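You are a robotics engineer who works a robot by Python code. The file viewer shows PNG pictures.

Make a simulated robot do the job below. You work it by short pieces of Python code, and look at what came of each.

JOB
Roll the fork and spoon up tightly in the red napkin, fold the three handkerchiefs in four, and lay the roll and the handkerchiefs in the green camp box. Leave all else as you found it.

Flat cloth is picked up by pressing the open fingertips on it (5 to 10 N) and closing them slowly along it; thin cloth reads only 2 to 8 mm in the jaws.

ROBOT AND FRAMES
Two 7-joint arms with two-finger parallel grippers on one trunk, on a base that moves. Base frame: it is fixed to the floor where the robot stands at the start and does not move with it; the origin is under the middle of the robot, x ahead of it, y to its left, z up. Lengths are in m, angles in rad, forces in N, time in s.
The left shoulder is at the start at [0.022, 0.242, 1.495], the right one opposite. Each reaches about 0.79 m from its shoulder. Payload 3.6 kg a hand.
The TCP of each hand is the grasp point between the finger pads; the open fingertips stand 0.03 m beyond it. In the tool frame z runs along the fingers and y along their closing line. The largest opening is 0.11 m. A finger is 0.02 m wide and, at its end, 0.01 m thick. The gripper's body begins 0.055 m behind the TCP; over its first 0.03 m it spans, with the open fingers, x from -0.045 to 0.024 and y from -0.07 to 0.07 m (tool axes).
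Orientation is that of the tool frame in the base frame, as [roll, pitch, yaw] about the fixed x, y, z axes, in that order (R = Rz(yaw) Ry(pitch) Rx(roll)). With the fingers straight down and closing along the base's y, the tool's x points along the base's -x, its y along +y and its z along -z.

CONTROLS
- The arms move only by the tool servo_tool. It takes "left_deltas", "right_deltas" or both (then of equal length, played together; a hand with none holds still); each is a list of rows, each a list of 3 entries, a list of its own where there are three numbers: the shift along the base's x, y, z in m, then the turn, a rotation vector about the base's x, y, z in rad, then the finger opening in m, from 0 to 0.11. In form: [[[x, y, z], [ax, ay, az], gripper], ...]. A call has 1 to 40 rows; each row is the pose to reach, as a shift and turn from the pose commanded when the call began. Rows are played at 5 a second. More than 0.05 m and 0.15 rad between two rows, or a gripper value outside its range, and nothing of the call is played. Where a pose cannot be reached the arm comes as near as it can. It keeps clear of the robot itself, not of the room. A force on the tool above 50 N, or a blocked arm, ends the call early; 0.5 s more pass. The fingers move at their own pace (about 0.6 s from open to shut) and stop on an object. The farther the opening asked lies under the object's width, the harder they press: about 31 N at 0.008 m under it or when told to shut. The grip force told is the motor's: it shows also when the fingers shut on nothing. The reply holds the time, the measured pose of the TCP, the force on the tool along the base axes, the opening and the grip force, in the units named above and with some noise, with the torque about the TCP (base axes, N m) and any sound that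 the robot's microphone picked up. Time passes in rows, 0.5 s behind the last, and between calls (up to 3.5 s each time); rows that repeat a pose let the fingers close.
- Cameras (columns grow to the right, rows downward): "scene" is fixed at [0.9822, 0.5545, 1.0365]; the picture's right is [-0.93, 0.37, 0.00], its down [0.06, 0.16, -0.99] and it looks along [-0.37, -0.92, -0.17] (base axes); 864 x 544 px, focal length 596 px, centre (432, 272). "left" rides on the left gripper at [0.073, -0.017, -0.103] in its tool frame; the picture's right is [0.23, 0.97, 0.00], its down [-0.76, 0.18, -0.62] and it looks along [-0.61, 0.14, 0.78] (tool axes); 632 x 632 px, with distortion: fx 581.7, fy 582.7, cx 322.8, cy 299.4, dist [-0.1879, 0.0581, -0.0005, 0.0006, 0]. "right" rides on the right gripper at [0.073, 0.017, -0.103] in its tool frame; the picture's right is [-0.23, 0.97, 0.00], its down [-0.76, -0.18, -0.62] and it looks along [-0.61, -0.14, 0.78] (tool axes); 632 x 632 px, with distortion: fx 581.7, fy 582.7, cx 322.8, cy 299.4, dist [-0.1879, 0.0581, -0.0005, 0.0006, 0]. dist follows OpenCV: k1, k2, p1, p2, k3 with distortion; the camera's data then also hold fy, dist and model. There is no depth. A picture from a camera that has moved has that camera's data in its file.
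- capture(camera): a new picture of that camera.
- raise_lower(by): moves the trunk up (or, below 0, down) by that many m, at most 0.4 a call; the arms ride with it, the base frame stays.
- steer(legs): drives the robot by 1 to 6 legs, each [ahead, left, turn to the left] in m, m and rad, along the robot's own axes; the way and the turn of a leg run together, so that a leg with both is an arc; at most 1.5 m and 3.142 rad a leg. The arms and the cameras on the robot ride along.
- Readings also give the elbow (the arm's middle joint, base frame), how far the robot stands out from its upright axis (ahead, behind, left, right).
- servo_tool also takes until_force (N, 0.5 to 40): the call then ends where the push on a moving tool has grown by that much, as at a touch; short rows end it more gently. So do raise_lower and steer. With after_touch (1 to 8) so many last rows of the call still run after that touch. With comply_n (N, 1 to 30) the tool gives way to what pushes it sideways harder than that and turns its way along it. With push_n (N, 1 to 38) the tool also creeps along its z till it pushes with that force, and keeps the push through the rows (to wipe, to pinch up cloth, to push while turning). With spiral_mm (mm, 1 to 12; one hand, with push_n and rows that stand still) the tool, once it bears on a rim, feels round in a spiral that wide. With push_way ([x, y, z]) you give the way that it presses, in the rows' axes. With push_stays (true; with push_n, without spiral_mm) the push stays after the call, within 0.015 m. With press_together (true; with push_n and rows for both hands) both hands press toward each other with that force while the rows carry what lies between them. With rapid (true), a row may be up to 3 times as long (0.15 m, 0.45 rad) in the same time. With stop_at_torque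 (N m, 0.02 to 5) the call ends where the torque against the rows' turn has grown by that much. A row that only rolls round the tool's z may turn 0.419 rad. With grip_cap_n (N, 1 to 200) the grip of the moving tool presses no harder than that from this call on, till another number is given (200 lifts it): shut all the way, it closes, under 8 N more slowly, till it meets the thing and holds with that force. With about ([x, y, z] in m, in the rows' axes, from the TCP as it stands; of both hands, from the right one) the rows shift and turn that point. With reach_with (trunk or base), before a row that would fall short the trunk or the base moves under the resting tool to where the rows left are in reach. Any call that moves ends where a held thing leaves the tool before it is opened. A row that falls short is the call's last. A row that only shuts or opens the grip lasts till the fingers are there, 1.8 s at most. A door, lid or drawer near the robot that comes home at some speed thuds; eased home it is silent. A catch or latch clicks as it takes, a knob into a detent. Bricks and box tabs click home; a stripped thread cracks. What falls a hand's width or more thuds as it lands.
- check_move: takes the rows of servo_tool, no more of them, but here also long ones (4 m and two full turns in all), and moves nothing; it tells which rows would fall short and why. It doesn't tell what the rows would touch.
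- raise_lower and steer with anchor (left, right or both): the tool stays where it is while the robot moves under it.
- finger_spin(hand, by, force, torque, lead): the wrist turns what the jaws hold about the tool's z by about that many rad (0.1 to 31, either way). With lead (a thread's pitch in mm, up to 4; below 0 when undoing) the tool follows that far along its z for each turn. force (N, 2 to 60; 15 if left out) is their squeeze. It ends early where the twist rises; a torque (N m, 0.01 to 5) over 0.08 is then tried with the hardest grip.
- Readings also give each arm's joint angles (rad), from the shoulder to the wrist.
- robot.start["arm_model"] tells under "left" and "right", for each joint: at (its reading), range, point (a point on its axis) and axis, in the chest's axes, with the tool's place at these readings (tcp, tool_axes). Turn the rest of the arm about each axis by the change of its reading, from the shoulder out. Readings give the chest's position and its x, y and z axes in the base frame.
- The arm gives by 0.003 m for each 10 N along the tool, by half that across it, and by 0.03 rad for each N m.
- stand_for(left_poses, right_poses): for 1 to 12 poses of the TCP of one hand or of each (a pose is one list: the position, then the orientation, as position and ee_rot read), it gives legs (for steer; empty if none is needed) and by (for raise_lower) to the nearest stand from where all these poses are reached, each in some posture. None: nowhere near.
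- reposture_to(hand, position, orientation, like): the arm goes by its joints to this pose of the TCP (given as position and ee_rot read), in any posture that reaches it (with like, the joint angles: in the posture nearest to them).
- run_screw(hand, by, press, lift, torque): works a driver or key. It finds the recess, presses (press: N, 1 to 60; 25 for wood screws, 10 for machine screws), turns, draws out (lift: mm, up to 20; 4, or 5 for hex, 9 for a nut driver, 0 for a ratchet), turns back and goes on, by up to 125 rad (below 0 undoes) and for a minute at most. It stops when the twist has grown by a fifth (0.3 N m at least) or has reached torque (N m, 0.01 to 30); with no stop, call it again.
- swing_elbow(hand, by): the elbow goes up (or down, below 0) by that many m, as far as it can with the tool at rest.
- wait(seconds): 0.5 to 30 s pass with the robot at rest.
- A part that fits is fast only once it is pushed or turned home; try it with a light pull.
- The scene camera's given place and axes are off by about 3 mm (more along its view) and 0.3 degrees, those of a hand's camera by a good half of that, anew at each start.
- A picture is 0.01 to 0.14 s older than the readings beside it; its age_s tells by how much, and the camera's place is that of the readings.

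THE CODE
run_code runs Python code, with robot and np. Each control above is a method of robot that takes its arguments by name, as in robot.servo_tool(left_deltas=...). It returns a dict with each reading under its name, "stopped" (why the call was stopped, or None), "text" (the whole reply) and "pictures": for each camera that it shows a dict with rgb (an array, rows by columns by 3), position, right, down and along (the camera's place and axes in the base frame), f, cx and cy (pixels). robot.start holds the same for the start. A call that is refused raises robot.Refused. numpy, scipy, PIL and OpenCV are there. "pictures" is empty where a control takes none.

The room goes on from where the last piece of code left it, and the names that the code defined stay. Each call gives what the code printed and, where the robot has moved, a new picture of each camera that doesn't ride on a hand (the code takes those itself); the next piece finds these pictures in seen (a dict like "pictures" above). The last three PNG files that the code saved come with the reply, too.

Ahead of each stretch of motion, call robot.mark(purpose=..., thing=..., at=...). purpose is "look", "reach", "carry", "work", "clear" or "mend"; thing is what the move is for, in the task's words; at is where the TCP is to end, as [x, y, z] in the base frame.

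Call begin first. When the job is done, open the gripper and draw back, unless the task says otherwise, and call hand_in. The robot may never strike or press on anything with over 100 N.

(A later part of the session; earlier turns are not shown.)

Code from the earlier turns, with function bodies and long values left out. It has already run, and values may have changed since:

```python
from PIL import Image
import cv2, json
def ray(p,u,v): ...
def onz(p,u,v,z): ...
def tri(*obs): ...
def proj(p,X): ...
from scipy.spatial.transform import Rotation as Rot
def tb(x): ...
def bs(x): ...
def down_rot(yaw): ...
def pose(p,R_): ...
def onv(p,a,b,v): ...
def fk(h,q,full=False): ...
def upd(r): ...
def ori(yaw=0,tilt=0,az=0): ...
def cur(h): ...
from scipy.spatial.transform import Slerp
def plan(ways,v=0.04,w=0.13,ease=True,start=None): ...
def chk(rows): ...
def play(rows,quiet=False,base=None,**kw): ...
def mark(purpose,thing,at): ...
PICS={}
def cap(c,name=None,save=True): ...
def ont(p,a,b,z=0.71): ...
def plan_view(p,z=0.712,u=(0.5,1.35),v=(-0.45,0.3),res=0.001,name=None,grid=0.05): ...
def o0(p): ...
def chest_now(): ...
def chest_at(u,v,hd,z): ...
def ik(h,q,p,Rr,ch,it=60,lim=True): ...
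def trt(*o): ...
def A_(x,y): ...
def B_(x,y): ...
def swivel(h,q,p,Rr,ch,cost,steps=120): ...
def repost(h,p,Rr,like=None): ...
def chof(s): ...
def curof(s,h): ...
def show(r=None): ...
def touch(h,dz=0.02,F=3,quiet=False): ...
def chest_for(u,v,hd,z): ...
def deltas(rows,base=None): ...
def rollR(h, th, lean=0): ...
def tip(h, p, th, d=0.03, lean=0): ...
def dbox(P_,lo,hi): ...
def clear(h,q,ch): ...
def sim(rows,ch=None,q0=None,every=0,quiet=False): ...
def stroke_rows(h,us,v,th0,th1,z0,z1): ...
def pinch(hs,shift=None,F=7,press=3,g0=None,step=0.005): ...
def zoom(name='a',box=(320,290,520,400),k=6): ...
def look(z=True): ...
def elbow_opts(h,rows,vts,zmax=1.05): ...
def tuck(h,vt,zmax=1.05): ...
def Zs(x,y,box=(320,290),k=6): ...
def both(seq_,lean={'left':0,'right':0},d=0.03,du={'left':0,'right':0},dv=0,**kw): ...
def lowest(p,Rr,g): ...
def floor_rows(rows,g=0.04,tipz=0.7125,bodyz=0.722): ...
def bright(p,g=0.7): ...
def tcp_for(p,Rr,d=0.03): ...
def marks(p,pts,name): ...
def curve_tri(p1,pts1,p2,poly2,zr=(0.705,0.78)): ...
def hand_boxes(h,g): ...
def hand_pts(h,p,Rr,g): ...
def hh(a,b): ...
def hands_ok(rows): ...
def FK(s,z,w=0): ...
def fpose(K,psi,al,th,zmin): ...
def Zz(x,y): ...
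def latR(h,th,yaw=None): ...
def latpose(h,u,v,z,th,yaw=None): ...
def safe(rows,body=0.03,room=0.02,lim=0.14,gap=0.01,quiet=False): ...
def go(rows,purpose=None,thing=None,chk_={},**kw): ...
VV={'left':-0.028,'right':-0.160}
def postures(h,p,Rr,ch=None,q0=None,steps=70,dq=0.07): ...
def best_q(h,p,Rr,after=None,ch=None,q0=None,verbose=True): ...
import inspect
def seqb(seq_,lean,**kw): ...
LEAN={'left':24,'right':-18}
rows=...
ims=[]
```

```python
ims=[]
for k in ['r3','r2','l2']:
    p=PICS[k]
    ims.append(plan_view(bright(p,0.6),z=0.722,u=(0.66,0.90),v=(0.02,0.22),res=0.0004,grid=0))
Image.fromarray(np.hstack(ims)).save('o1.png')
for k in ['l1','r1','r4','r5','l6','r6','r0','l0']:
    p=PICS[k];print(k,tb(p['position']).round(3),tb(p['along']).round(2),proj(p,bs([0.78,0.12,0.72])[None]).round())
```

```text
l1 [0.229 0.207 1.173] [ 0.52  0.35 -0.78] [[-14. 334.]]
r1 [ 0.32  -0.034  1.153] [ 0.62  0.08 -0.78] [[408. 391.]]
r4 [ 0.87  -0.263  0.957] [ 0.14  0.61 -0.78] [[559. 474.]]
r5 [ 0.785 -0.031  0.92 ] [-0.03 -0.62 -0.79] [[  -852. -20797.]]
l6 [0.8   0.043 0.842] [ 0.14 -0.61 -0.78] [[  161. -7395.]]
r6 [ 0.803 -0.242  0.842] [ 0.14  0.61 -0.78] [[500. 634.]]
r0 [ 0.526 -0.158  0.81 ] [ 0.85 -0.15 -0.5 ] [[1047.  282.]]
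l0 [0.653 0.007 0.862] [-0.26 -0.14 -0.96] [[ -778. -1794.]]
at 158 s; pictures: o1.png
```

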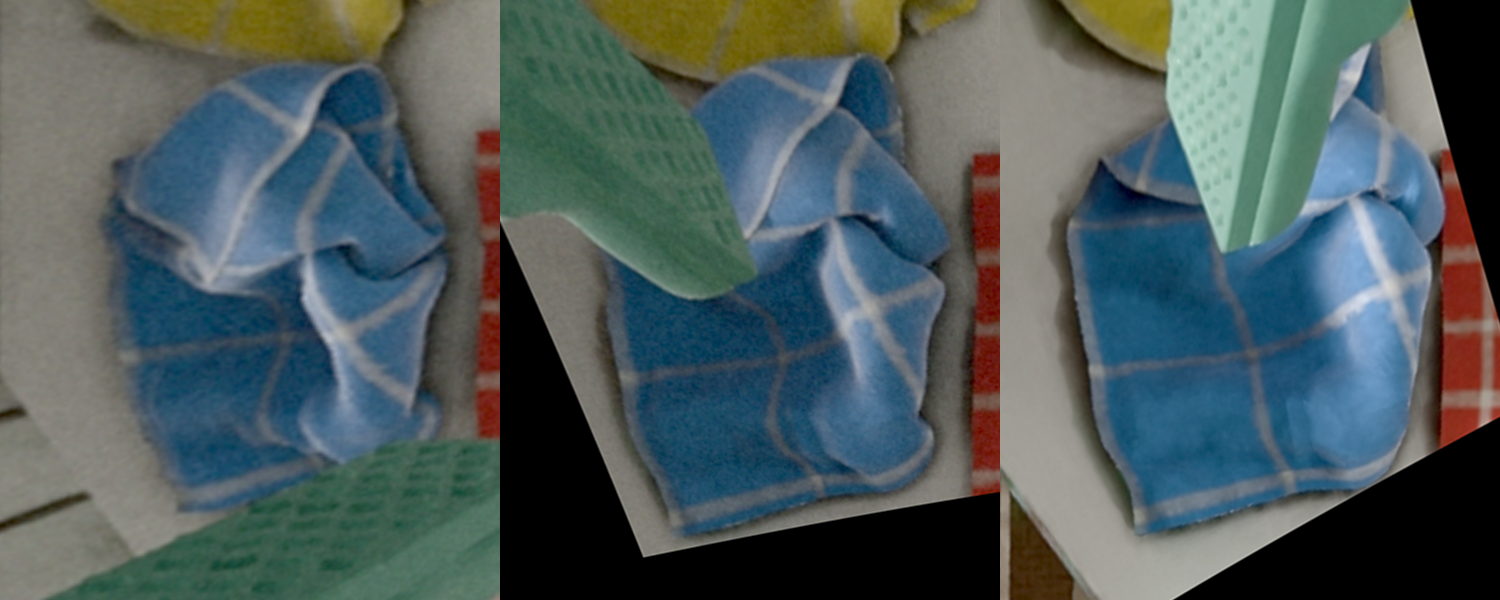

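```python
W={}
for h in VV:
    p,Rr=cur(h);Rr=rollR(h,38,LEAN[h]);z=Rr.as_matrix()[:,2];c=np.array([np.cos(np.radians(38)),0,np.sin(np.radians(38))])
    W[h]=[(p+0.006*c-0.002*z,Rr,0.022,2),(p+0.011*c-0.008*z,Rr,0.036,2),(p+0.002*c-0.04*z,Rr,0.04,3),(p-0.004*c-0.065*z+[0,0,0.01],Rr,0.04,2),(p-0.085*z+[0,0,0.035],Rr,0.04,2)]
rows=plan(W)
print([min(lowest(*x)[0] for x in rows[h]) for h in rows])
r=go(rows,'clear','red napkin roll',grip_cap_n=200)
look(False); zoom('a',(240,290,420,400),6)
```

```text
[np.float64(0.7181), np.float64(0.719)]
left q [ 0.79  0.16 -1.08  1.46  0.67 -1.1  -0.39] err 0.0001 elbow [0.568 0.255 0.98 ] room 0.116 body 0.077 limit 0.26
right q [ 0.42  0.15 -0.52  1.72  0.25 -1.86 -0.34] err 0.0002 elbow [ 0.511 -0.291  0.927] room 0.028 body 0.099 limit 0.55
hands gap 0.042 (row 1), lowest body z 0.739, room 0.130
  >> left joints allow a turn about the tool's z of: [4.189, -1.745]
  >> right joints allow a turn about the tool's z of: [1.222, -3.665]
l [ 0.8569 -0.0467  0.8473] z [ 0.56 -0.41 -0.72] x [ 0.25  0.91 -0.32] w 0.0388 g 0.0 F [0.1 0.  0.1] elb [0.567 0.255 0.98 ] q [ 0.78  0.16 -1.07  1.46  0.67 -1.1  -0.39]
r [ 0.8545 -0.191   0.8501] z [ 0.58 -0.31 -0.75] x [-0.19 -0.95  0.25] w 0.0401 g 0.0 F [ 1.   0.3 -0.1] elb [ 0.511 -0.293  0.928] q [ 0.42  0.16 -0.53  1.72  0.26 -1.87 -0.34]
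t 160.3 base [ 0.314 -0.027] 3.3 chest [ 0.361 -0.025  1.219] cx [ 0.991  0.059 -0.12 ]
at 160 s; pictures: scene, l.png, r.png, a.png
```

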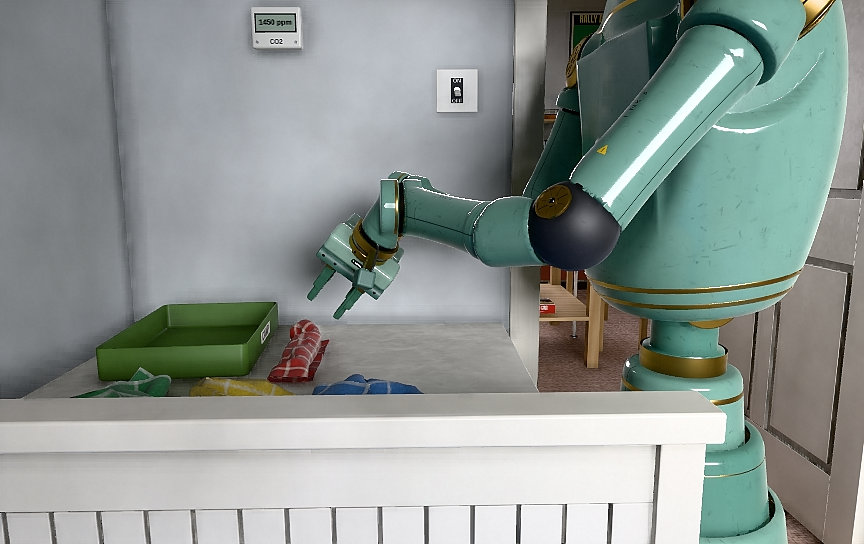

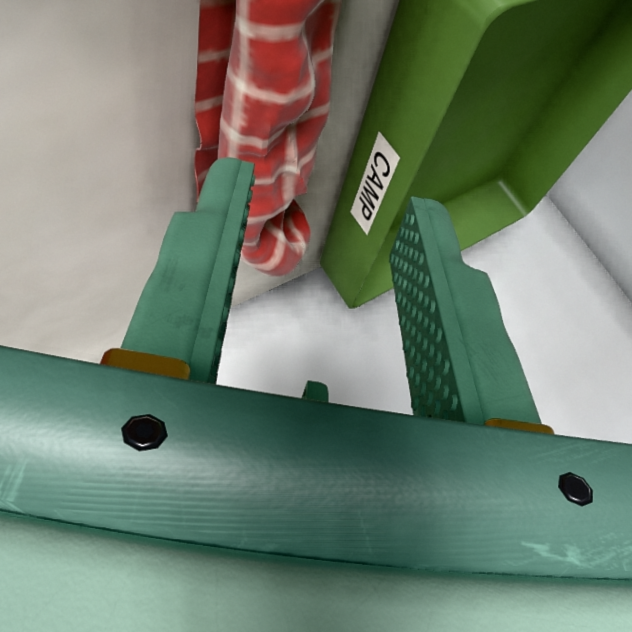

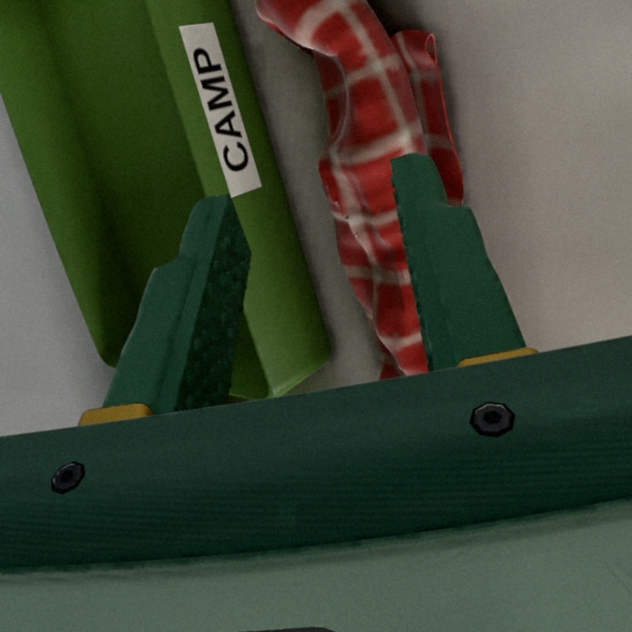

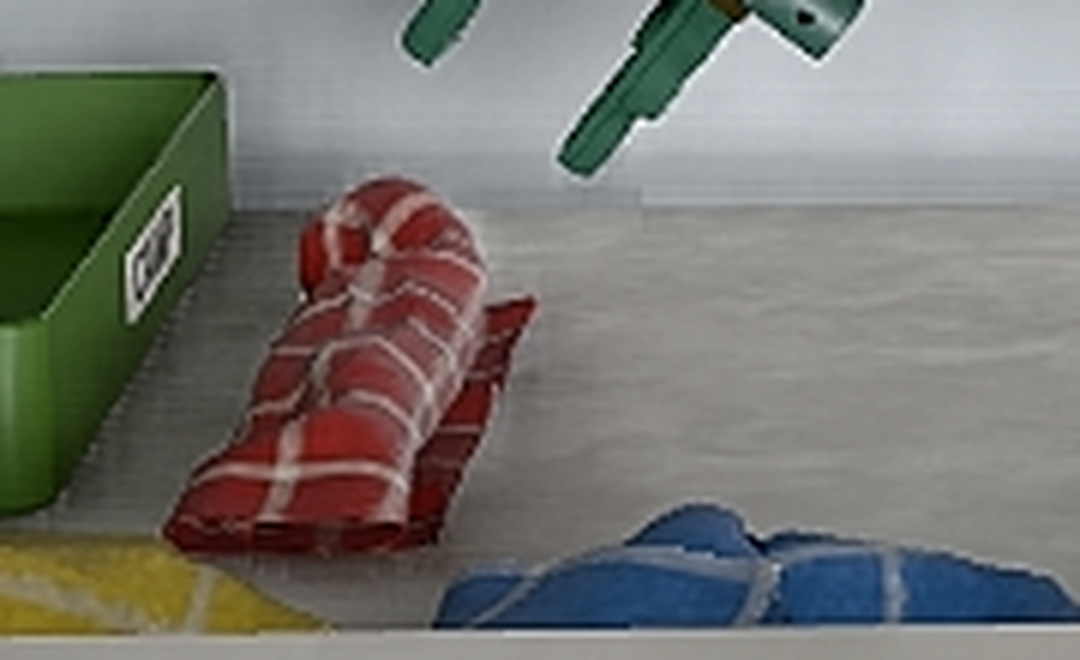

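```python
PICS['rollL']=PICS['l'];PICS['rollR']=PICS['r'];PICS['rollS']=PICS['sz']
a=plan_view(PICS['l'],z=0.722,u=(0.85,1.05),v=(-0.34,0.0),res=0.0005,grid=0.02)
b=plan_view(bright(PICS['r']),z=0.722,u=(0.85,1.05),v=(-0.34,0.0),res=0.0005,grid=0.02)
Image.fromarray(np.vstack([a,b])).save('o1.png')
for yaw in (0,-30,-60):
    rows=plan({'left':[([0.78,0.06,0.88],None,0.04),([0.70,0.15,0.87],ori(yaw),0.03),([0.705,0.148,0.74],ori(yaw),0.03)]})
    print(yaw,safe(rows))
```

```text
left q [ 0.33  0.26 -0.58  1.65  1.04 -2.08  1.24] err 0.0002 elbow [0.45  0.286 0.923] room 0.062 body 0.112 limit 0.16
hands gap 0.079 (row 0), lowest body z 0.795, room 0.007
0 True
left q [ 0.45  0.39 -0.79  1.65  1.15 -1.97  0.82] err 0.0000 elbow [0.475 0.323 0.943] room 0.084 body 0.138 limit 0.37
hands gap 0.079 (row 0), lowest body z 0.795, room 0.004
-30 True
left q [ 0.56  0.47 -0.96  1.65  1.21 -1.87  0.36] err 0.0000 elbow [0.495 0.345 0.962] room 0.100 body 0.138 limit 0.39
hands gap 0.079 (row 0), lowest body z 0.795, room 0.021
-60 True
at 160 s; pictures: o1.png
```

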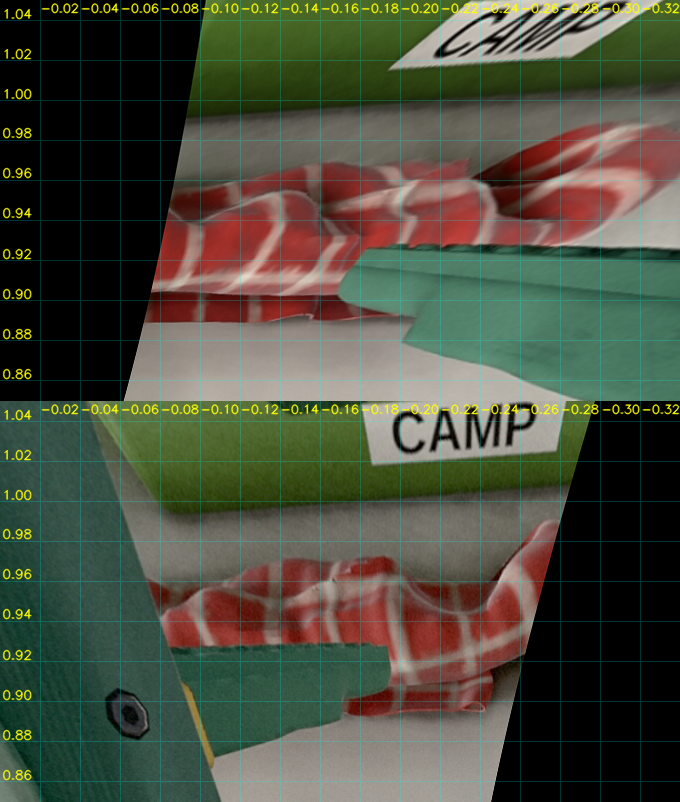

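```python
rows=plan({'left':[([0.72,0.135,0.875],ori(-45),0.04)]})
r=go(rows,'reach','blue handkerchief')
cap('left','l');PICS['b1']=PICS['l']
plan_view(PICS['l'],z=0.718,u=(0.66,0.92),v=(0.0,0.24),res=0.0003,grid=0.02,name='o1');
```

```text
left q [ 0.63  0.38 -0.74  1.91  1.77 -2.63  1.14] err 0.0000 elbow [0.524 0.326 0.97 ] room 0.095 body 0.123 limit 0.23
hands gap 0.060 (row 0), lowest body z 0.844, room 0.083
  >> left joints allow a turn about the tool's z of: [4.189, -1.92]
l [0.7202 0.1349 0.8754] z [-0.  0. -1.] x [-0.71  0.71  0.  ] w 0.0388 g 0.0 F [ 0.2 -0.   0.2] elb [0.537 0.345 0.988] q [ 0.72  0.46 -0.86  1.91  1.74 -2.47  1.1 ]
r [ 0.855  -0.1902  0.8503] z [ 0.58 -0.31 -0.75] x [-0.19 -0.95  0.25] w 0.0401 g 0.1 F [ 0.8  0.2 -0.1] elb [ 0.512 -0.292  0.928] q [ 0.42  0.16 -0.53  1.72  0.25 -1.87 -0.33]
t 162.7 base [ 0.314 -0.027] 3.3 chest [ 0.361 -0.025  1.219] cx [ 0.991  0.059 -0.12 ]
at 163 s; pictures: scene, l.png, o1.png
```

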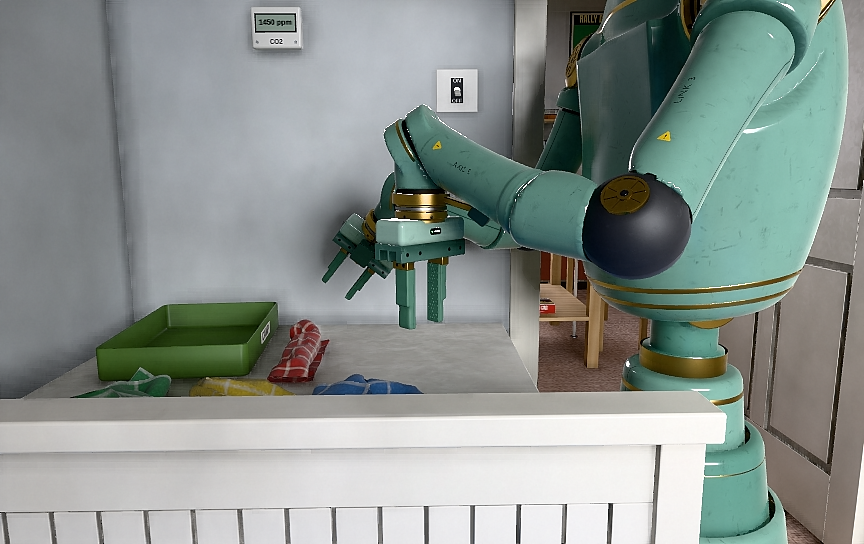

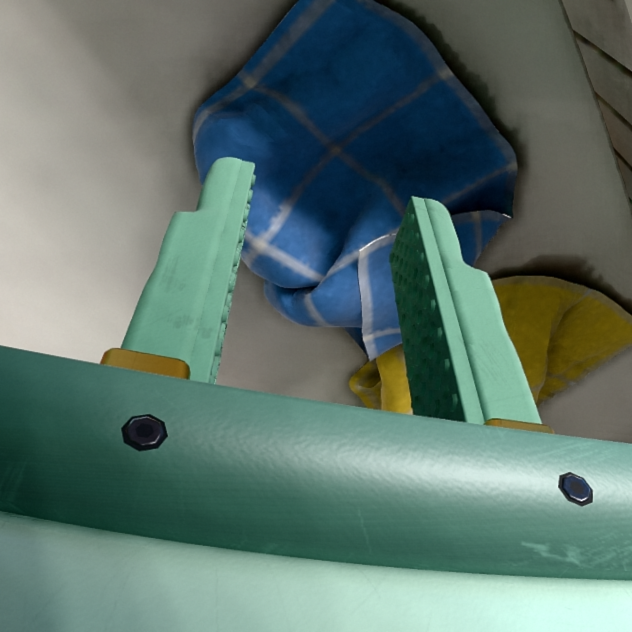

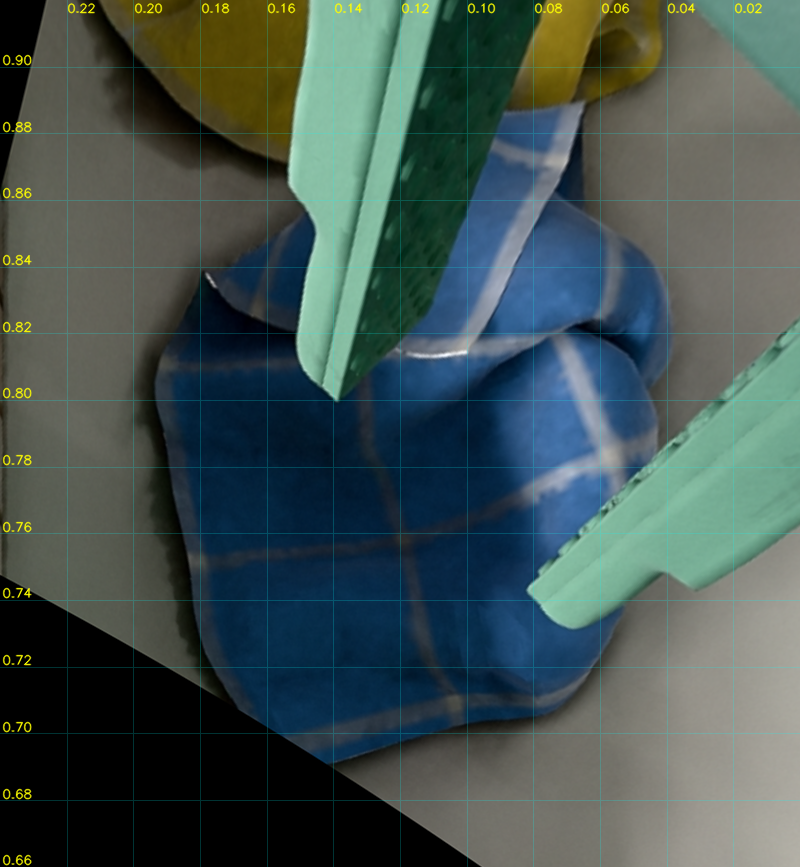

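```python
def px_of(k,u,v,z): return proj(PICS[k],bs([u,v,z])[None])[0]
def tri(*obs):
    A=np.zeros((3,3));b=np.zeros(3);L=[]
    for k,u,v,z in obs:
        o=tb(PICS[k]['position']);d=np.array([u,v,z])-o;d/=np.linalg.norm(d);M=np.eye(3)-np.outer(d,d);A+=M;b+=M@o;L.append((M,o))
    x=np.linalg.solve(A,b);return x.round(4),[round(float(np.linalg.norm(M@(x-o))),4) for M,o in L]
f=lambda x,y:(0.90-y*0.0004,0.22-(x%500)*0.0004,0.722)
g=lambda x,y:(0.92-y*0.0003,0.24-x*0.0003,0.718)
print('B',tri(('b1',*g(468,353)),('r3',*f(208,287))))
print('A',tri(('r2',*f(680,533)),('l2',*f(1137,532)),('r3',*f(178,512))))
print('stripe1 left edge',tri(('b1',*g(190,563)),('r3',*f(120,355)),('r2',*f(620,378)),('l2',*f(1092,372))))
print('cross',tri(('b1',*g(405,541)),('r3',*f(287,338)),('r2',*f(782,358)),('l2',*f(1251,353))))
print('fold pt',tri(('b1',*g(205,272)),('r3',*f(115,160)),('l2',*f(1101,159))))
print('e2 stripe',tri(('b1',*g(560,163)),('r3',*f(300,130)),('r2',*f(833,103))))
print('near edge stripe',tri(('b1',*g(457,705)),('r2',*f(820,483)),('l2',*f(1288,473))))
print('cross2',tri(('b1',*g(608,455)),('r3',*f(345,335)),('r2',*f(872,310)),('l2',*f(1395,293))))
Image.fromarray(bright(PICS['b1'],0.6)['rgb']).crop((170,0,530,380)).resize((1080,1140),Image.LANCZOS).save('o1.png')
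```

```text
B (array([0.7909, 0.1106, 0.7562]), [0.0001, 0.0001])
A (array([0.6905, 0.1621, 0.7027]), [0.0043, 0.0037, 0.0021])
stripe1 left edge (array([0.755 , 0.1828, 0.7076]), [0.0006, 0.001, 0.0032, 0.0025])
cross (array([0.7628, 0.1159, 0.7064]), [0.0005, 0.0011, 0.0027, 0.0035])
fold pt (array([0.8371, 0.1785, 0.719 ]), [0.0005, 0.002, 0.0016])
e2 stripe (array([0.8487, 0.0818, 0.7445]), [0.0009, 0.0021, 0.0029])
near edge stripe (array([0.7124, 0.1   , 0.7053]), [0.0015, 0.0033, 0.0048])
cross2 (array([0.7709, 0.0673, 0.7423]), [0.0015, 0.0013, 0.0027, 0.0012])
at 163 s; pictures: o1.png
```

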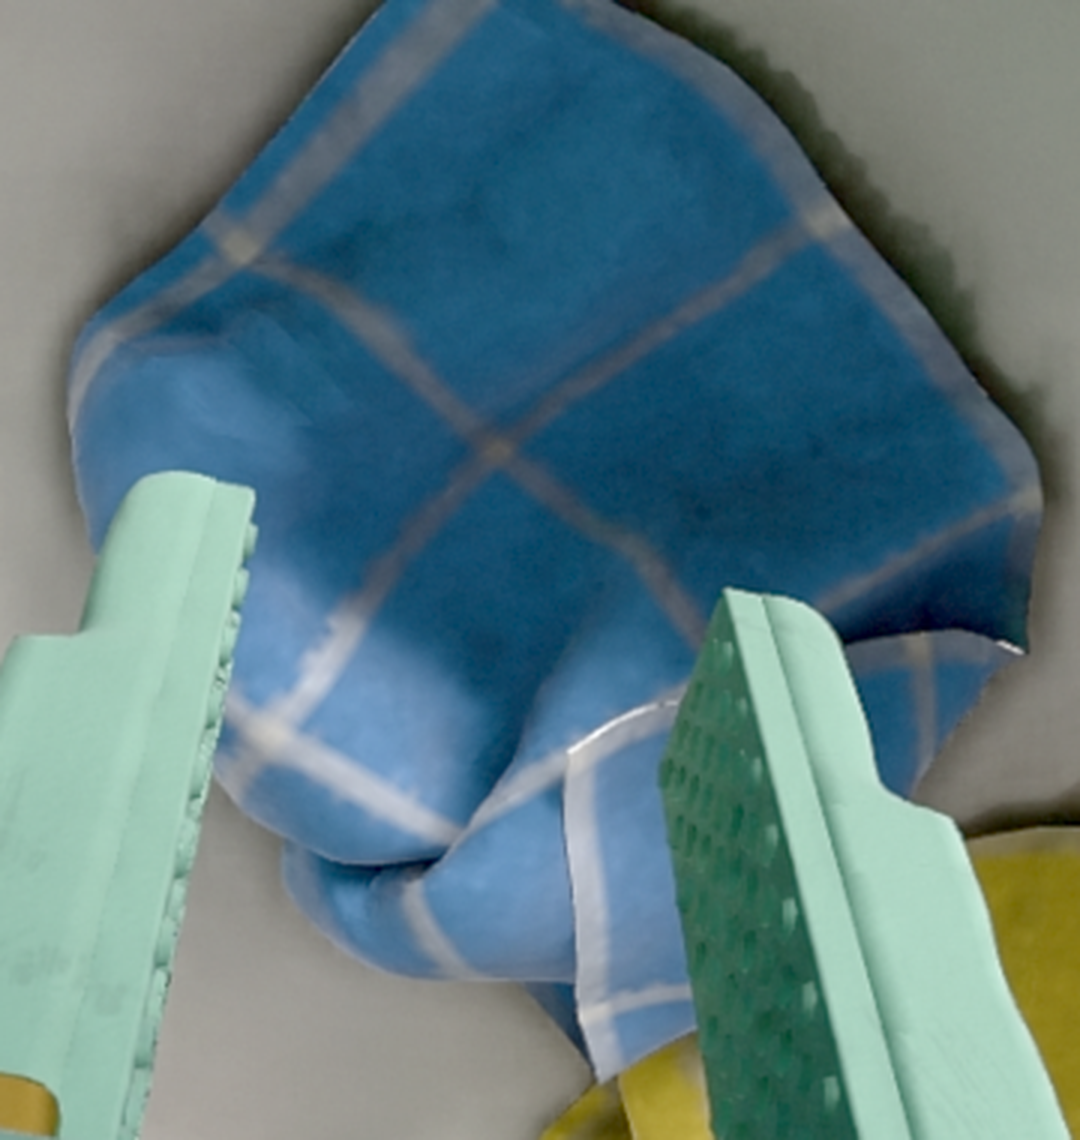

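```python
Bc=np.array([0.791,0.111,0.756])
for az,tl,lw in [(30,42,[0.68,0.23,0.87]),(35,42,[0.68,0.23,0.87]),(30,38,[0.68,0.24,0.86])]:
    RB=ori(90+az,tl,az);zB=RB.as_matrix()[:,2]
    tipB=np.array([0.808,0.115,0.746]);pB=tipB-0.03*zB
    rows=plan({'right':[([0.78,-0.05,0.85],None,0.036),(pB-0.05*zB,RB,0.036),(pB,RB,0.036)],'left':[(lw,ori(-5),0.03),(lw,ori(10),0.028),(lw,ori(10),0.028)]})
    print(az,tl,safe(rows))
```

```text
right q [ 0.6  -0.06 -1.12  1.26  0.22 -1.11 -0.51] err 0.0000 elbow [ 0.545 -0.212  0.948] room 0.056 body 0.025 limit 0.25
left q [ 0.55  0.76 -0.72  2.09  1.71 -2.28  1.84] err 0.0001 elbow [0.473 0.426 1.009] room 0.142 body 0.176 limit 0.42
NOT SAFE right (np.float64(0.0), np.float64(0.056), np.float64(0.025), np.float64(0.25))
hands gap 0.057 (row 12), lowest body z 0.760, room 0.047
30 42 False
right q [ 0.61 -0.03 -1.12  1.27  0.29 -1.06 -0.63] err 0.0000 elbow [ 0.55  -0.221  0.949] room 0.057 body 0.025 limit 0.25
left q [ 0.55  0.76 -0.72  2.09  1.71 -2.28  1.84] err 0.0001 elbow [0.473 0.426 1.009] room 0.142 body 0.175 limit 0.42
NOT SAFE right (np.float64(0.0), np.float64(0.057), np.float64(0.025), np.float64(0.25))
hands gap 0.062 (row 13), lowest body z 0.760, room 0.047
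35 42 False
right q [ 0.6  -0.09 -1.06  1.23  0.3  -1.18 -0.57] err 0.0000 elbow [ 0.546 -0.201  0.95 ] room 0.055 body 0.025 limit 0.25
left q [ 0.5   0.76 -0.67  2.07  1.66 -2.26  1.77] err 0.0001 elbow [0.463 0.425 1.004] room 0.141 body 0.175 limit 0.43
NOT SAFE right (np.float64(0.0), np.float64(0.055), np.float64(0.025), np.float64(0.25))
hands gap 0.059 (row 12), lowest body z 0.768, room 0.037
30 38 False
at 163 s; pictures: none, as the robot has not moved
```

```python
az,tl=35,42;lw=[0.685,0.21,0.86]
RB=ori(90+az,tl,az);zB=RB.as_matrix()[:,2];pB=tipB-0.03*zB
rows=plan({'right':[([0.78,-0.05,0.85],None,0.036),(pB-0.05*zB,RB,0.036),(pB,RB,0.036)],'left':[(lw,ori(-5),0.03),(lw,ori(12),0.028),(lw,ori(12),0.028)]})
sim({'right':rows['right']},every=2);hands_ok(rows);chk(rows)
```

```text
    0 [ 0.39  0.1  -0.56  1.74  0.21 -1.91 -0.3 ] 0.0 [ 0.503 -0.275  0.923] 0.057 0.087
    2 [ 0.35 -0.   -0.63  1.75  0.13 -1.99 -0.22] 0.0 [ 0.486 -0.242  0.918] 0.09 0.063
    4 [ 0.33 -0.1  -0.7   1.71  0.06 -2.03 -0.16] 0.0 [ 0.476 -0.21   0.92 ] 0.09 0.036
    6 [ 0.34 -0.12 -0.78  1.68  0.07 -1.97 -0.18] 0.0 [ 0.478 -0.202  0.922] 0.09 0.031
    8 [ 0.38 -0.06 -0.89  1.68  0.16 -1.8  -0.29] 0.0 [ 0.49  -0.217  0.923] 0.09 0.044
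    10 [ 0.45 -0.   -0.99  1.64  0.25 -1.56 -0.42] 0.0 [ 0.509 -0.233  0.928] 0.09 0.065
    12 [ 0.54  0.06 -1.09  1.55  0.34 -1.27 -0.59] 0.0 [ 0.533 -0.249  0.937] 0.083 0.082
    14 [ 0.61 -0.03 -1.12  1.27  0.29 -1.06 -0.63] 0.0 [ 0.55  -0.221  0.949] 0.09 0.072
right q [ 0.61 -0.03 -1.12  1.27  0.29 -1.06 -0.63] err 0.0000 elbow [ 0.55  -0.221  0.949] room 0.057 body 0.025 limit 0.25
hands gap 0.042 (row 13), lowest body z 0.760, room 0.037
15 rows: every row is in reach
at 163 s; pictures: scene
```

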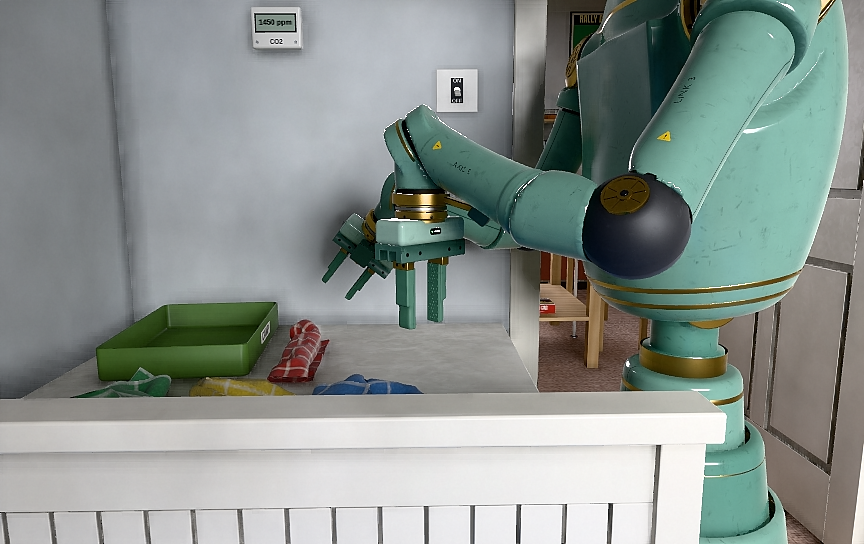

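```python
def mid(R1,R2,t=0.5): return Slerp([0,1],Rot.concatenate([R1,R2]))(t)
Rm=mid(cur('right')[1],RB,0.7)
rows=plan({'right':[([0.785,-0.04,0.835],Rm,0.036),(pB-0.05*zB,RB,0.036)],'left':[([0.69,0.20,0.865],ori(-5),0.03),(lw,ori(12),0.028)]})
r=go(rows,'reach','blue handkerchief')
if r: look(False);PICS['b2']=PICS['r'];PICS['b3']=PICS['l']
```

```text
right q [ 0.48  0.02 -1.01  1.55  0.31 -1.27 -0.68] err 0.0000 elbow [ 0.518 -0.24   0.93 ] room 0.030 body 0.072 limit 0.43
left q [ 0.57  0.7  -0.76  2.06  1.67 -2.29  1.9 ] err 0.0002 elbow [0.482 0.41  0.999] room 0.139 body 0.172 limit 0.42
hands gap 0.046 (row 9), lowest body z 0.797, room 0.037
  >> left joints allow a turn about the tool's z of: [5.061, -1.047]
  >> right joints allow a turn about the tool's z of: [0.524, -3.84]
l [0.6855 0.2105 0.8593] z [-0.  0. -1.] x [-0.98 -0.21  0.  ] w 0.0287 g 0.1 F [0.3 0.  0.7] elb [0.484 0.411 1.   ] q [ 0.58  0.7  -0.77  2.05  1.67 -2.28  1.9 ]
r [0.7645 0.0849 0.8054] z [ 0.55  0.38 -0.74] x [ 0.57 -0.82  0.  ] w 0.0372 g 0.2 F [0.4 0.4 0.2] elb [ 0.515 -0.238  0.929] q [ 0.47  0.02 -1.    1.55  0.3  -1.27 -0.68]
t 165.2 base [ 0.314 -0.027] 3.3 chest [ 0.361 -0.025  1.219] cx [ 0.991  0.059 -0.12 ]
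at 165 s; pictures: scene, l.png, r.png
```

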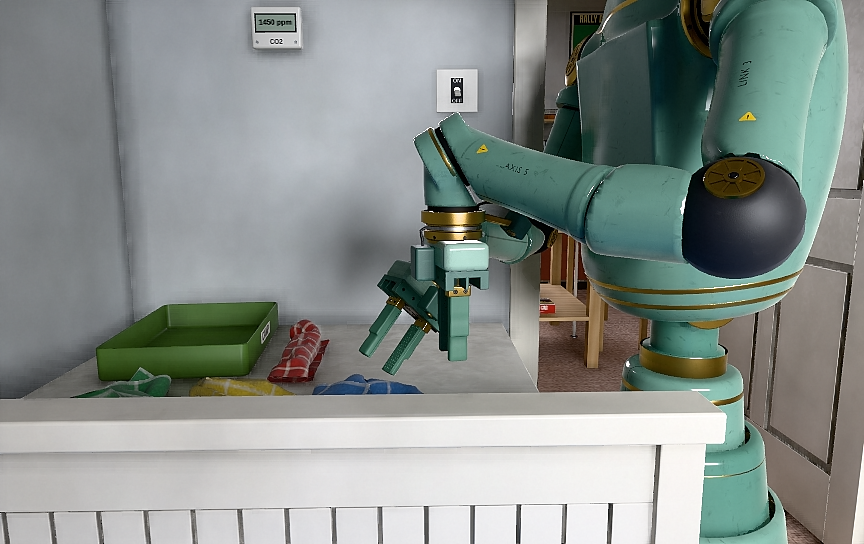

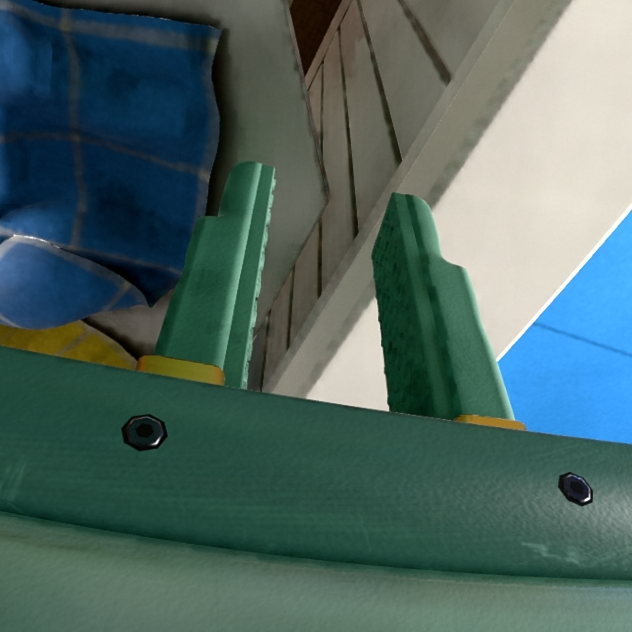

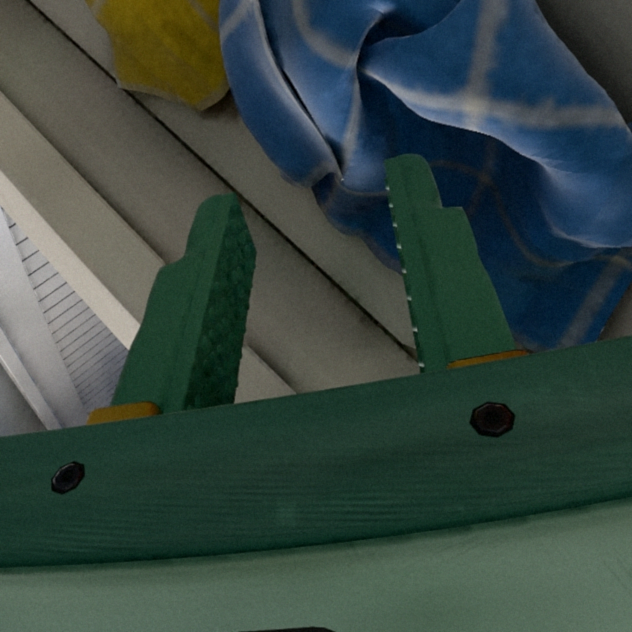

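```python
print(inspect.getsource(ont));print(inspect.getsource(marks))
tri_plan=tri
def ray_t(p,x,y):
    o=tb(p['position']);a=np.array(ont(p,x,y,o[2]-0.1),float)
    if len(a)<3: a=np.r_[a,o[2]-0.1]
    return o,a
print(ray_t(PICS['b2'],341,176))
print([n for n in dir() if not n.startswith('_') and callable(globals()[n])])
```

```text
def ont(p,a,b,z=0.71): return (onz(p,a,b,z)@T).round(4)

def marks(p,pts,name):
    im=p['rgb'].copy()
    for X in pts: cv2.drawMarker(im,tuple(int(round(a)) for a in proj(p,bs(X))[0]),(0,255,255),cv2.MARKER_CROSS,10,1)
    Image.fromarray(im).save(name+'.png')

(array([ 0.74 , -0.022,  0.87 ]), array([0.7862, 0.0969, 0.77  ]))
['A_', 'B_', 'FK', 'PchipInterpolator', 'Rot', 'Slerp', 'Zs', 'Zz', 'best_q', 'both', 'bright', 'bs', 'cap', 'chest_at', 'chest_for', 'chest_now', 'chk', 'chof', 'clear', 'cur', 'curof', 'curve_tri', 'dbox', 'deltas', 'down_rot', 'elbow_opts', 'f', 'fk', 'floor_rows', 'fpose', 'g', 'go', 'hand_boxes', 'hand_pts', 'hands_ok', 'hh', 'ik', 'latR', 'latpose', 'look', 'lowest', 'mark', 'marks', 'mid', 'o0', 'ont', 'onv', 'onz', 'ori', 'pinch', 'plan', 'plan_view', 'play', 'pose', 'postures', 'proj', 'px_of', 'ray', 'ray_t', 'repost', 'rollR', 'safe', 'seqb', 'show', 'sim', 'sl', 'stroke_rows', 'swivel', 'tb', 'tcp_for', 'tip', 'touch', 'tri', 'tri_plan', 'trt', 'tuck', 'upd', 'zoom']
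at 165 s; pictures: none, as the robot has not moved
```

```python
def T3(*obs):
    "obs: (picture or key, x, y) -> table frame point, residuals"
    A=np.zeros((3,3));b=np.zeros(3);L=[]
    for p,x,y in obs:
        p=PICS[p] if isinstance(p,str) else p
        o=tb(p['position']);d=tb(ray(p,x,y));d=d/np.linalg.norm(d);M=np.eye(3)-np.outer(d,d);A+=M;b+=M@o;L.append((M,o))
    x=np.linalg.solve(A,b);return x.round(4),[round(float(np.linalg.norm(M@(x-o))),4) for M,o in L]
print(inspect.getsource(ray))
def crop(p,box,k,name,pts=(),g=0.7):
    p=PICS[p] if isinstance(p,str) else p
    im=np.array(Image.fromarray(bright(p,g)['rgb']).crop(box).resize((int((box[2]-box[0])*k),int((box[3]-box[1])*k)),Image.LANCZOS))
    for i,X in enumerate(pts):
        a=proj(p,bs(np.array(X,float))[None])[0];c=(int((a[0]+.5-box[0])*k),int((a[1]+.5-box[1])*k))
        cv2.drawMarker(im,c,(255,255,0),cv2.MARKER_CROSS,12,1);cv2.putText(im,str(i),(c[0]+5,c[1]-5),0,0.45,(255,255,0),1,cv2.LINE_AA)
    if name: Image.fromarray(im).save(name+'.png')
    return im
print(T3(('b1',359,250),('b2',341,178),('b3',12,236)))
print(ont(PICS['b3'],224,29,0.711))
nB=-RB.as_matrix()[:,1]
crop('b2',(200,0,480,260),4,'o1',[Bc,tipB,tipB+0.018*nB,tipB-0.018*nB,tipB-0.028*nB],0.6);print(nB)
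```

```text
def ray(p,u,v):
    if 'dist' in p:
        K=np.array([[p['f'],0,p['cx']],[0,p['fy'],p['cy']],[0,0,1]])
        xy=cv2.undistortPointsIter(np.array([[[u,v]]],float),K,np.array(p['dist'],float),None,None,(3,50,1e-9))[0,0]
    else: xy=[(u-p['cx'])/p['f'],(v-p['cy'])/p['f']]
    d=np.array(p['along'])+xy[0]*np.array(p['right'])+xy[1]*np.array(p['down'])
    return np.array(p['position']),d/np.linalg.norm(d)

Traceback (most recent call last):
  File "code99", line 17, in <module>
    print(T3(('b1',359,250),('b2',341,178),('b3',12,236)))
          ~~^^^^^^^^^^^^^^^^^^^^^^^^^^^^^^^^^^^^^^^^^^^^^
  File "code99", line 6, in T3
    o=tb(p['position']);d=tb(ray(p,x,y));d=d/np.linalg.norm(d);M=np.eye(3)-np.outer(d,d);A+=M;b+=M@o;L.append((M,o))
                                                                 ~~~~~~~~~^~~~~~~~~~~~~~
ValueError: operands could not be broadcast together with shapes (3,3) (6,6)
at 165 s; pictures: none, as the robot has not moved
```

```python
def T3(*obs):
    "obs: (picture or key, x, y) -> table frame point, residuals"
    A=np.zeros((3,3));b=np.zeros(3);L=[]
    for p,x,y in obs:
        p=PICS[p] if isinstance(p,str) else p
        o,d=ray(p,x,y);o=tb(o);d=tb(d);M=np.eye(3)-np.outer(d,d);A+=M;b+=M@o;L.append((M,o))
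    x=np.linalg.solve(A,b);return x.round(4),[round(float(np.linalg.norm(M@(x-o))),4) for M,o in L]
trt=T3
print(T3(('b1',359,250),('b2',341,178),('b3',12,236)))
print(ont(PICS['b3'],224,29,0.711))
nB=-RB.as_matrix()[:,1]
crop('b2',(200,0,480,260),4,'o1',[Bc,tipB,tipB+0.018*nB,tipB-0.018*nB,tipB-0.028*nB],0.6);print(nB)
```

```text
(array([0.7903, 0.1117, 0.7583]), [0.0005, 0.0007, 0.0002])
[0.686  0.1666 0.711 ]
[0.6087486  0.42625036 0.66913061]
at 165 s; pictures: o1.png
```

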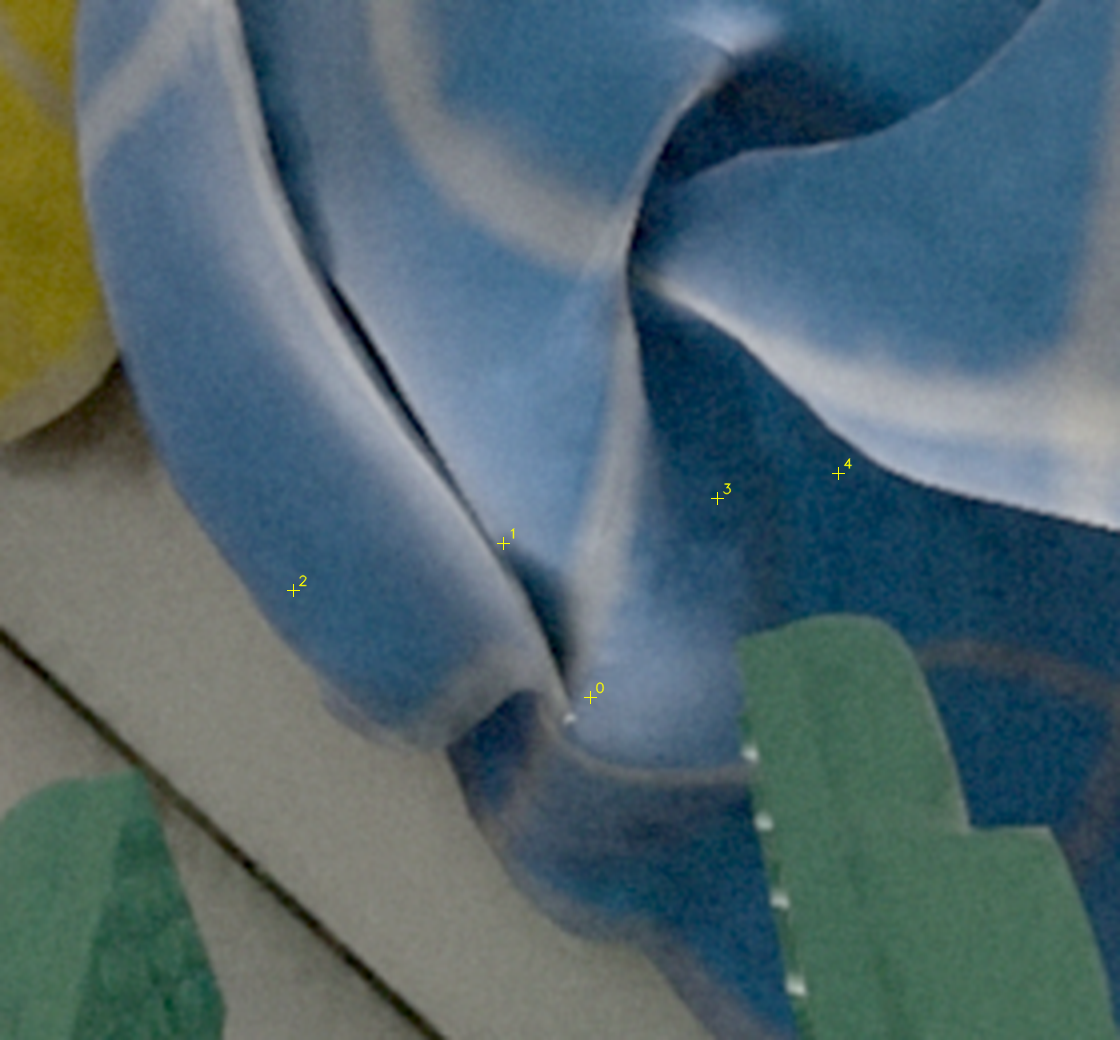

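```python
def curve3(p1,c1,p2,c2,n=200):
    "match polyline c1 (pixels in p1) with polyline c2 in p2"
    c2=np.array(c2,float);t=np.linspace(0,len(c2)-1,n);C2=np.stack([np.interp(t,np.arange(len(c2)),c2[:,j]) for j in (0,1)],1);out=[]
    for a in c1:
        rs=[T3((p1,*a),(p2,*b)) for b in C2];k=int(np.argmin([r[1][0] for r in rs]));out.append((rs[k][0],rs[k][1][0],round(t[k],2)))
    return out
z1=lambda x,y:(170+x/3-.33,y/3-.33); z2=lambda x,y:(200+x/4-.37,y/4-.37)
ridge=curve3('b1',[z1(470,830),z1(510,800),z1(565,765)],'b2',[z2(610,255),z2(622,400),z2(610,520),z2(590,620),z2(570,720),z2(620,768),z2(750,775)])
e2=curve3('b1',[z1(570,800),z1(572,870),z1(578,950),z1(590,1020)],'b2',[z2(568,718),z2(520,590),z2(440,470),z2(330,300),z2(270,150),z2(235,0)])
e1=curve3('b1',[z1(600,730),z1(640,710),z1(680,700)],'b2',[z2(568,718),z2(530,690),z2(490,705),z2(445,745),z2(380,742)])
M=RB.as_matrix();Bc=np.array([0.7903,0.1117,0.7583])
for nm,L in (('ridge',ridge),('e2',e2),('e1',e1)):
    for x,e,t in L: print(nm,x,e,t,'tool rel B',((x-Bc)@M).round(4))
print(T3(('b1',*z1(415,880)),('b2',*z2(610,255))))
```

```text
ridge [0.7972 0.0901 0.754 ] 0.0 1.33 tool rel B [ 0.0217  0.0079 -0.0013]
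ridge [0.7975 0.0974 0.7509] 0.0001 1.75 tool rel B [0.0158 0.0067 0.004 ]
ridge [0.802  0.1053 0.7419] 0.0002 1.66 tool rel B [0.012  0.0066 0.0161]
e2 [0.7989 0.1071 0.7564] 0.0002 0.95 tool rel B [ 0.0087 -0.002   0.0044]
e2 [0.8109 0.1006 0.7565] 0.0001 2.14 tool rel B [ 0.0209 -0.0066  0.0084]
e2 [0.8267 0.0927 0.7554] 0.0001 3.39 tool rel B [ 0.0364 -0.0121  0.0148]
e2 [0.8445 0.0847 0.7496] 0.0016 4.95 tool rel B [ 0.0532 -0.0157  0.0258]
e1 [0.7921 0.1168 0.7539] 0.0006 0.0 tool rel B [-0.0031 -0.0003  0.0062]
e1 [0.7945 0.1226 0.7494] 0.0002 0.0 tool rel B [-0.0065 -0.0012  0.0131]
e1 [0.7985 0.128  0.7452] 0.0001 0.42 tool rel B [-0.0086 -0.0032  0.0205]
(array([0.8018, 0.077 , 0.7538]), [0.0008, 0.0008])
at 165 s; pictures: none, as the robot has not moved
```

```python
tipB=Bc+M@np.array([-0.003,-0.002,0.022]);pB=tipB-0.03*zB
rows=plan({'right':[(pB-0.022*zB,RB,0.026,2),(pB,RB,0.026,3),(pB,RB,0.008,2),(pB,RB,0.0,2)]})
r=go(rows,'reach','blue handkerchief')
look(False)
```

```text
right q [ 0.55 -0.08 -1.04  1.25  0.23 -1.05 -0.7 ] err 0.0001 elbow [ 0.533 -0.207  0.942] room 0.090 body 0.059 limit 0.32
hands gap 0.035 (row 1), lowest body z 0.758, room 0.087
  >> right joints allow a turn about the tool's z of: [0.524, -3.665]
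l [0.6853 0.2103 0.8593] z [-0.  0. -1.] x [-0.98 -0.21  0.  ] w 0.0287 g 0.0 F [ 0.2 -0.   0.3] elb [0.484 0.411 1.   ] q [ 0.58  0.7  -0.77  2.05  1.67 -2.28  1.9 ]
r [0.7854 0.1116 0.7662] z [ 0.55  0.38 -0.74] x [ 0.57 -0.82  0.  ] w 0.002 g 25.5 F [-0.1  0.2 -0.1] elb [ 0.532 -0.208  0.942] q [ 0.55 -0.08 -1.04  1.26  0.23 -1.06 -0.7 ]
t 172.6 base [ 0.314 -0.027] 3.3 chest [ 0.361 -0.025  1.219] cx [ 0.991  0.059 -0.12 ]
at 173 s; pictures: scene, l.png, r.png
```

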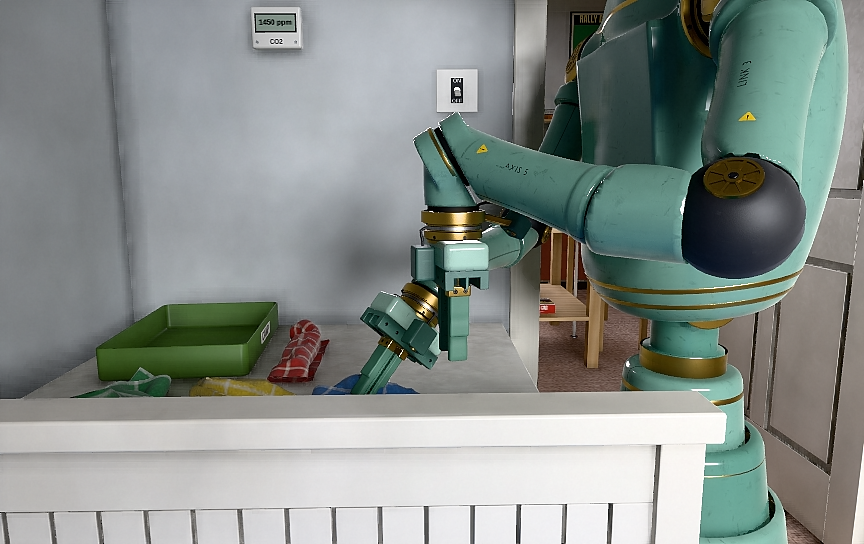

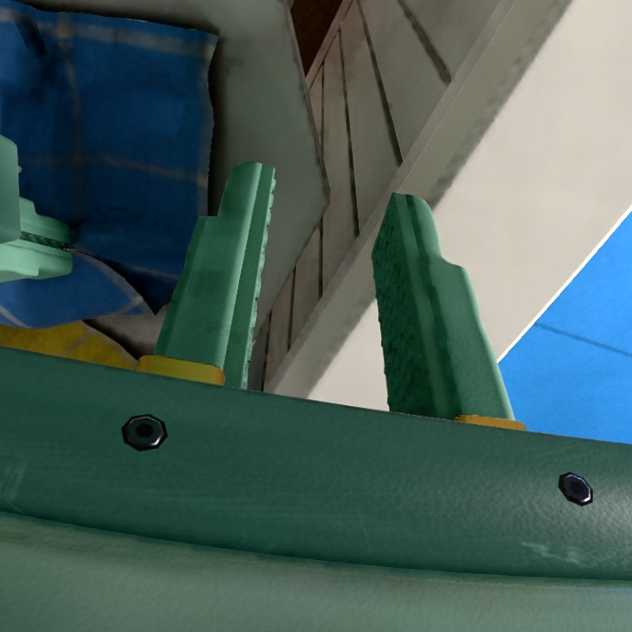

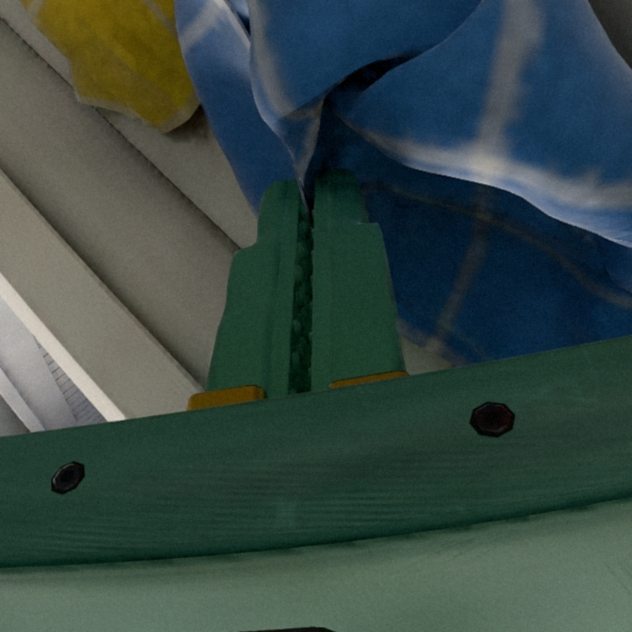

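```python
R2=ori(90+20,40,20)
rows=plan({'right':[(tcp_for([0.795,0.065,0.83],R2),R2,0.0,6)]})
r=go(rows,'work','blue handkerchief')
look(False); zoom('a',(290,270,470,400),6)
```

```text
right q [ 0.41 -0.08 -0.85  1.68  0.26 -1.6  -0.51] err 0.0000 elbow [ 0.498 -0.21   0.926] room 0.090 body 0.046 limit 0.32
hands gap 0.040 (row 2), lowest body z 0.773, room 0.102
  >> right joints allow a turn about the tool's z of: [0.175, -4.014]
l [0.6854 0.2104 0.8593] z [-0.  0. -1.] x [-0.98 -0.21  0.  ] w 0.0287 g 0.1 F [ 0.2 -0.2  0.5] elb [0.484 0.411 1.   ] q [ 0.58  0.7  -0.77  2.05  1.67 -2.28  1.9 ]
r [0.7767 0.0577 0.8527] z [ 0.6   0.22 -0.77] x [ 0.34 -0.94  0.  ] w 0.002 g 25.6 F [ 0.4  0.5 -0.4] elb [ 0.5   -0.212  0.926] q [ 0.42 -0.08 -0.86  1.68  0.27 -1.61 -0.5 ]
t 174.3 base [ 0.314 -0.027] 3.3 chest [ 0.361 -0.025  1.219] cx [ 0.991  0.059 -0.121]
at 174 s; pictures: scene, l.png, r.png, a.png
```

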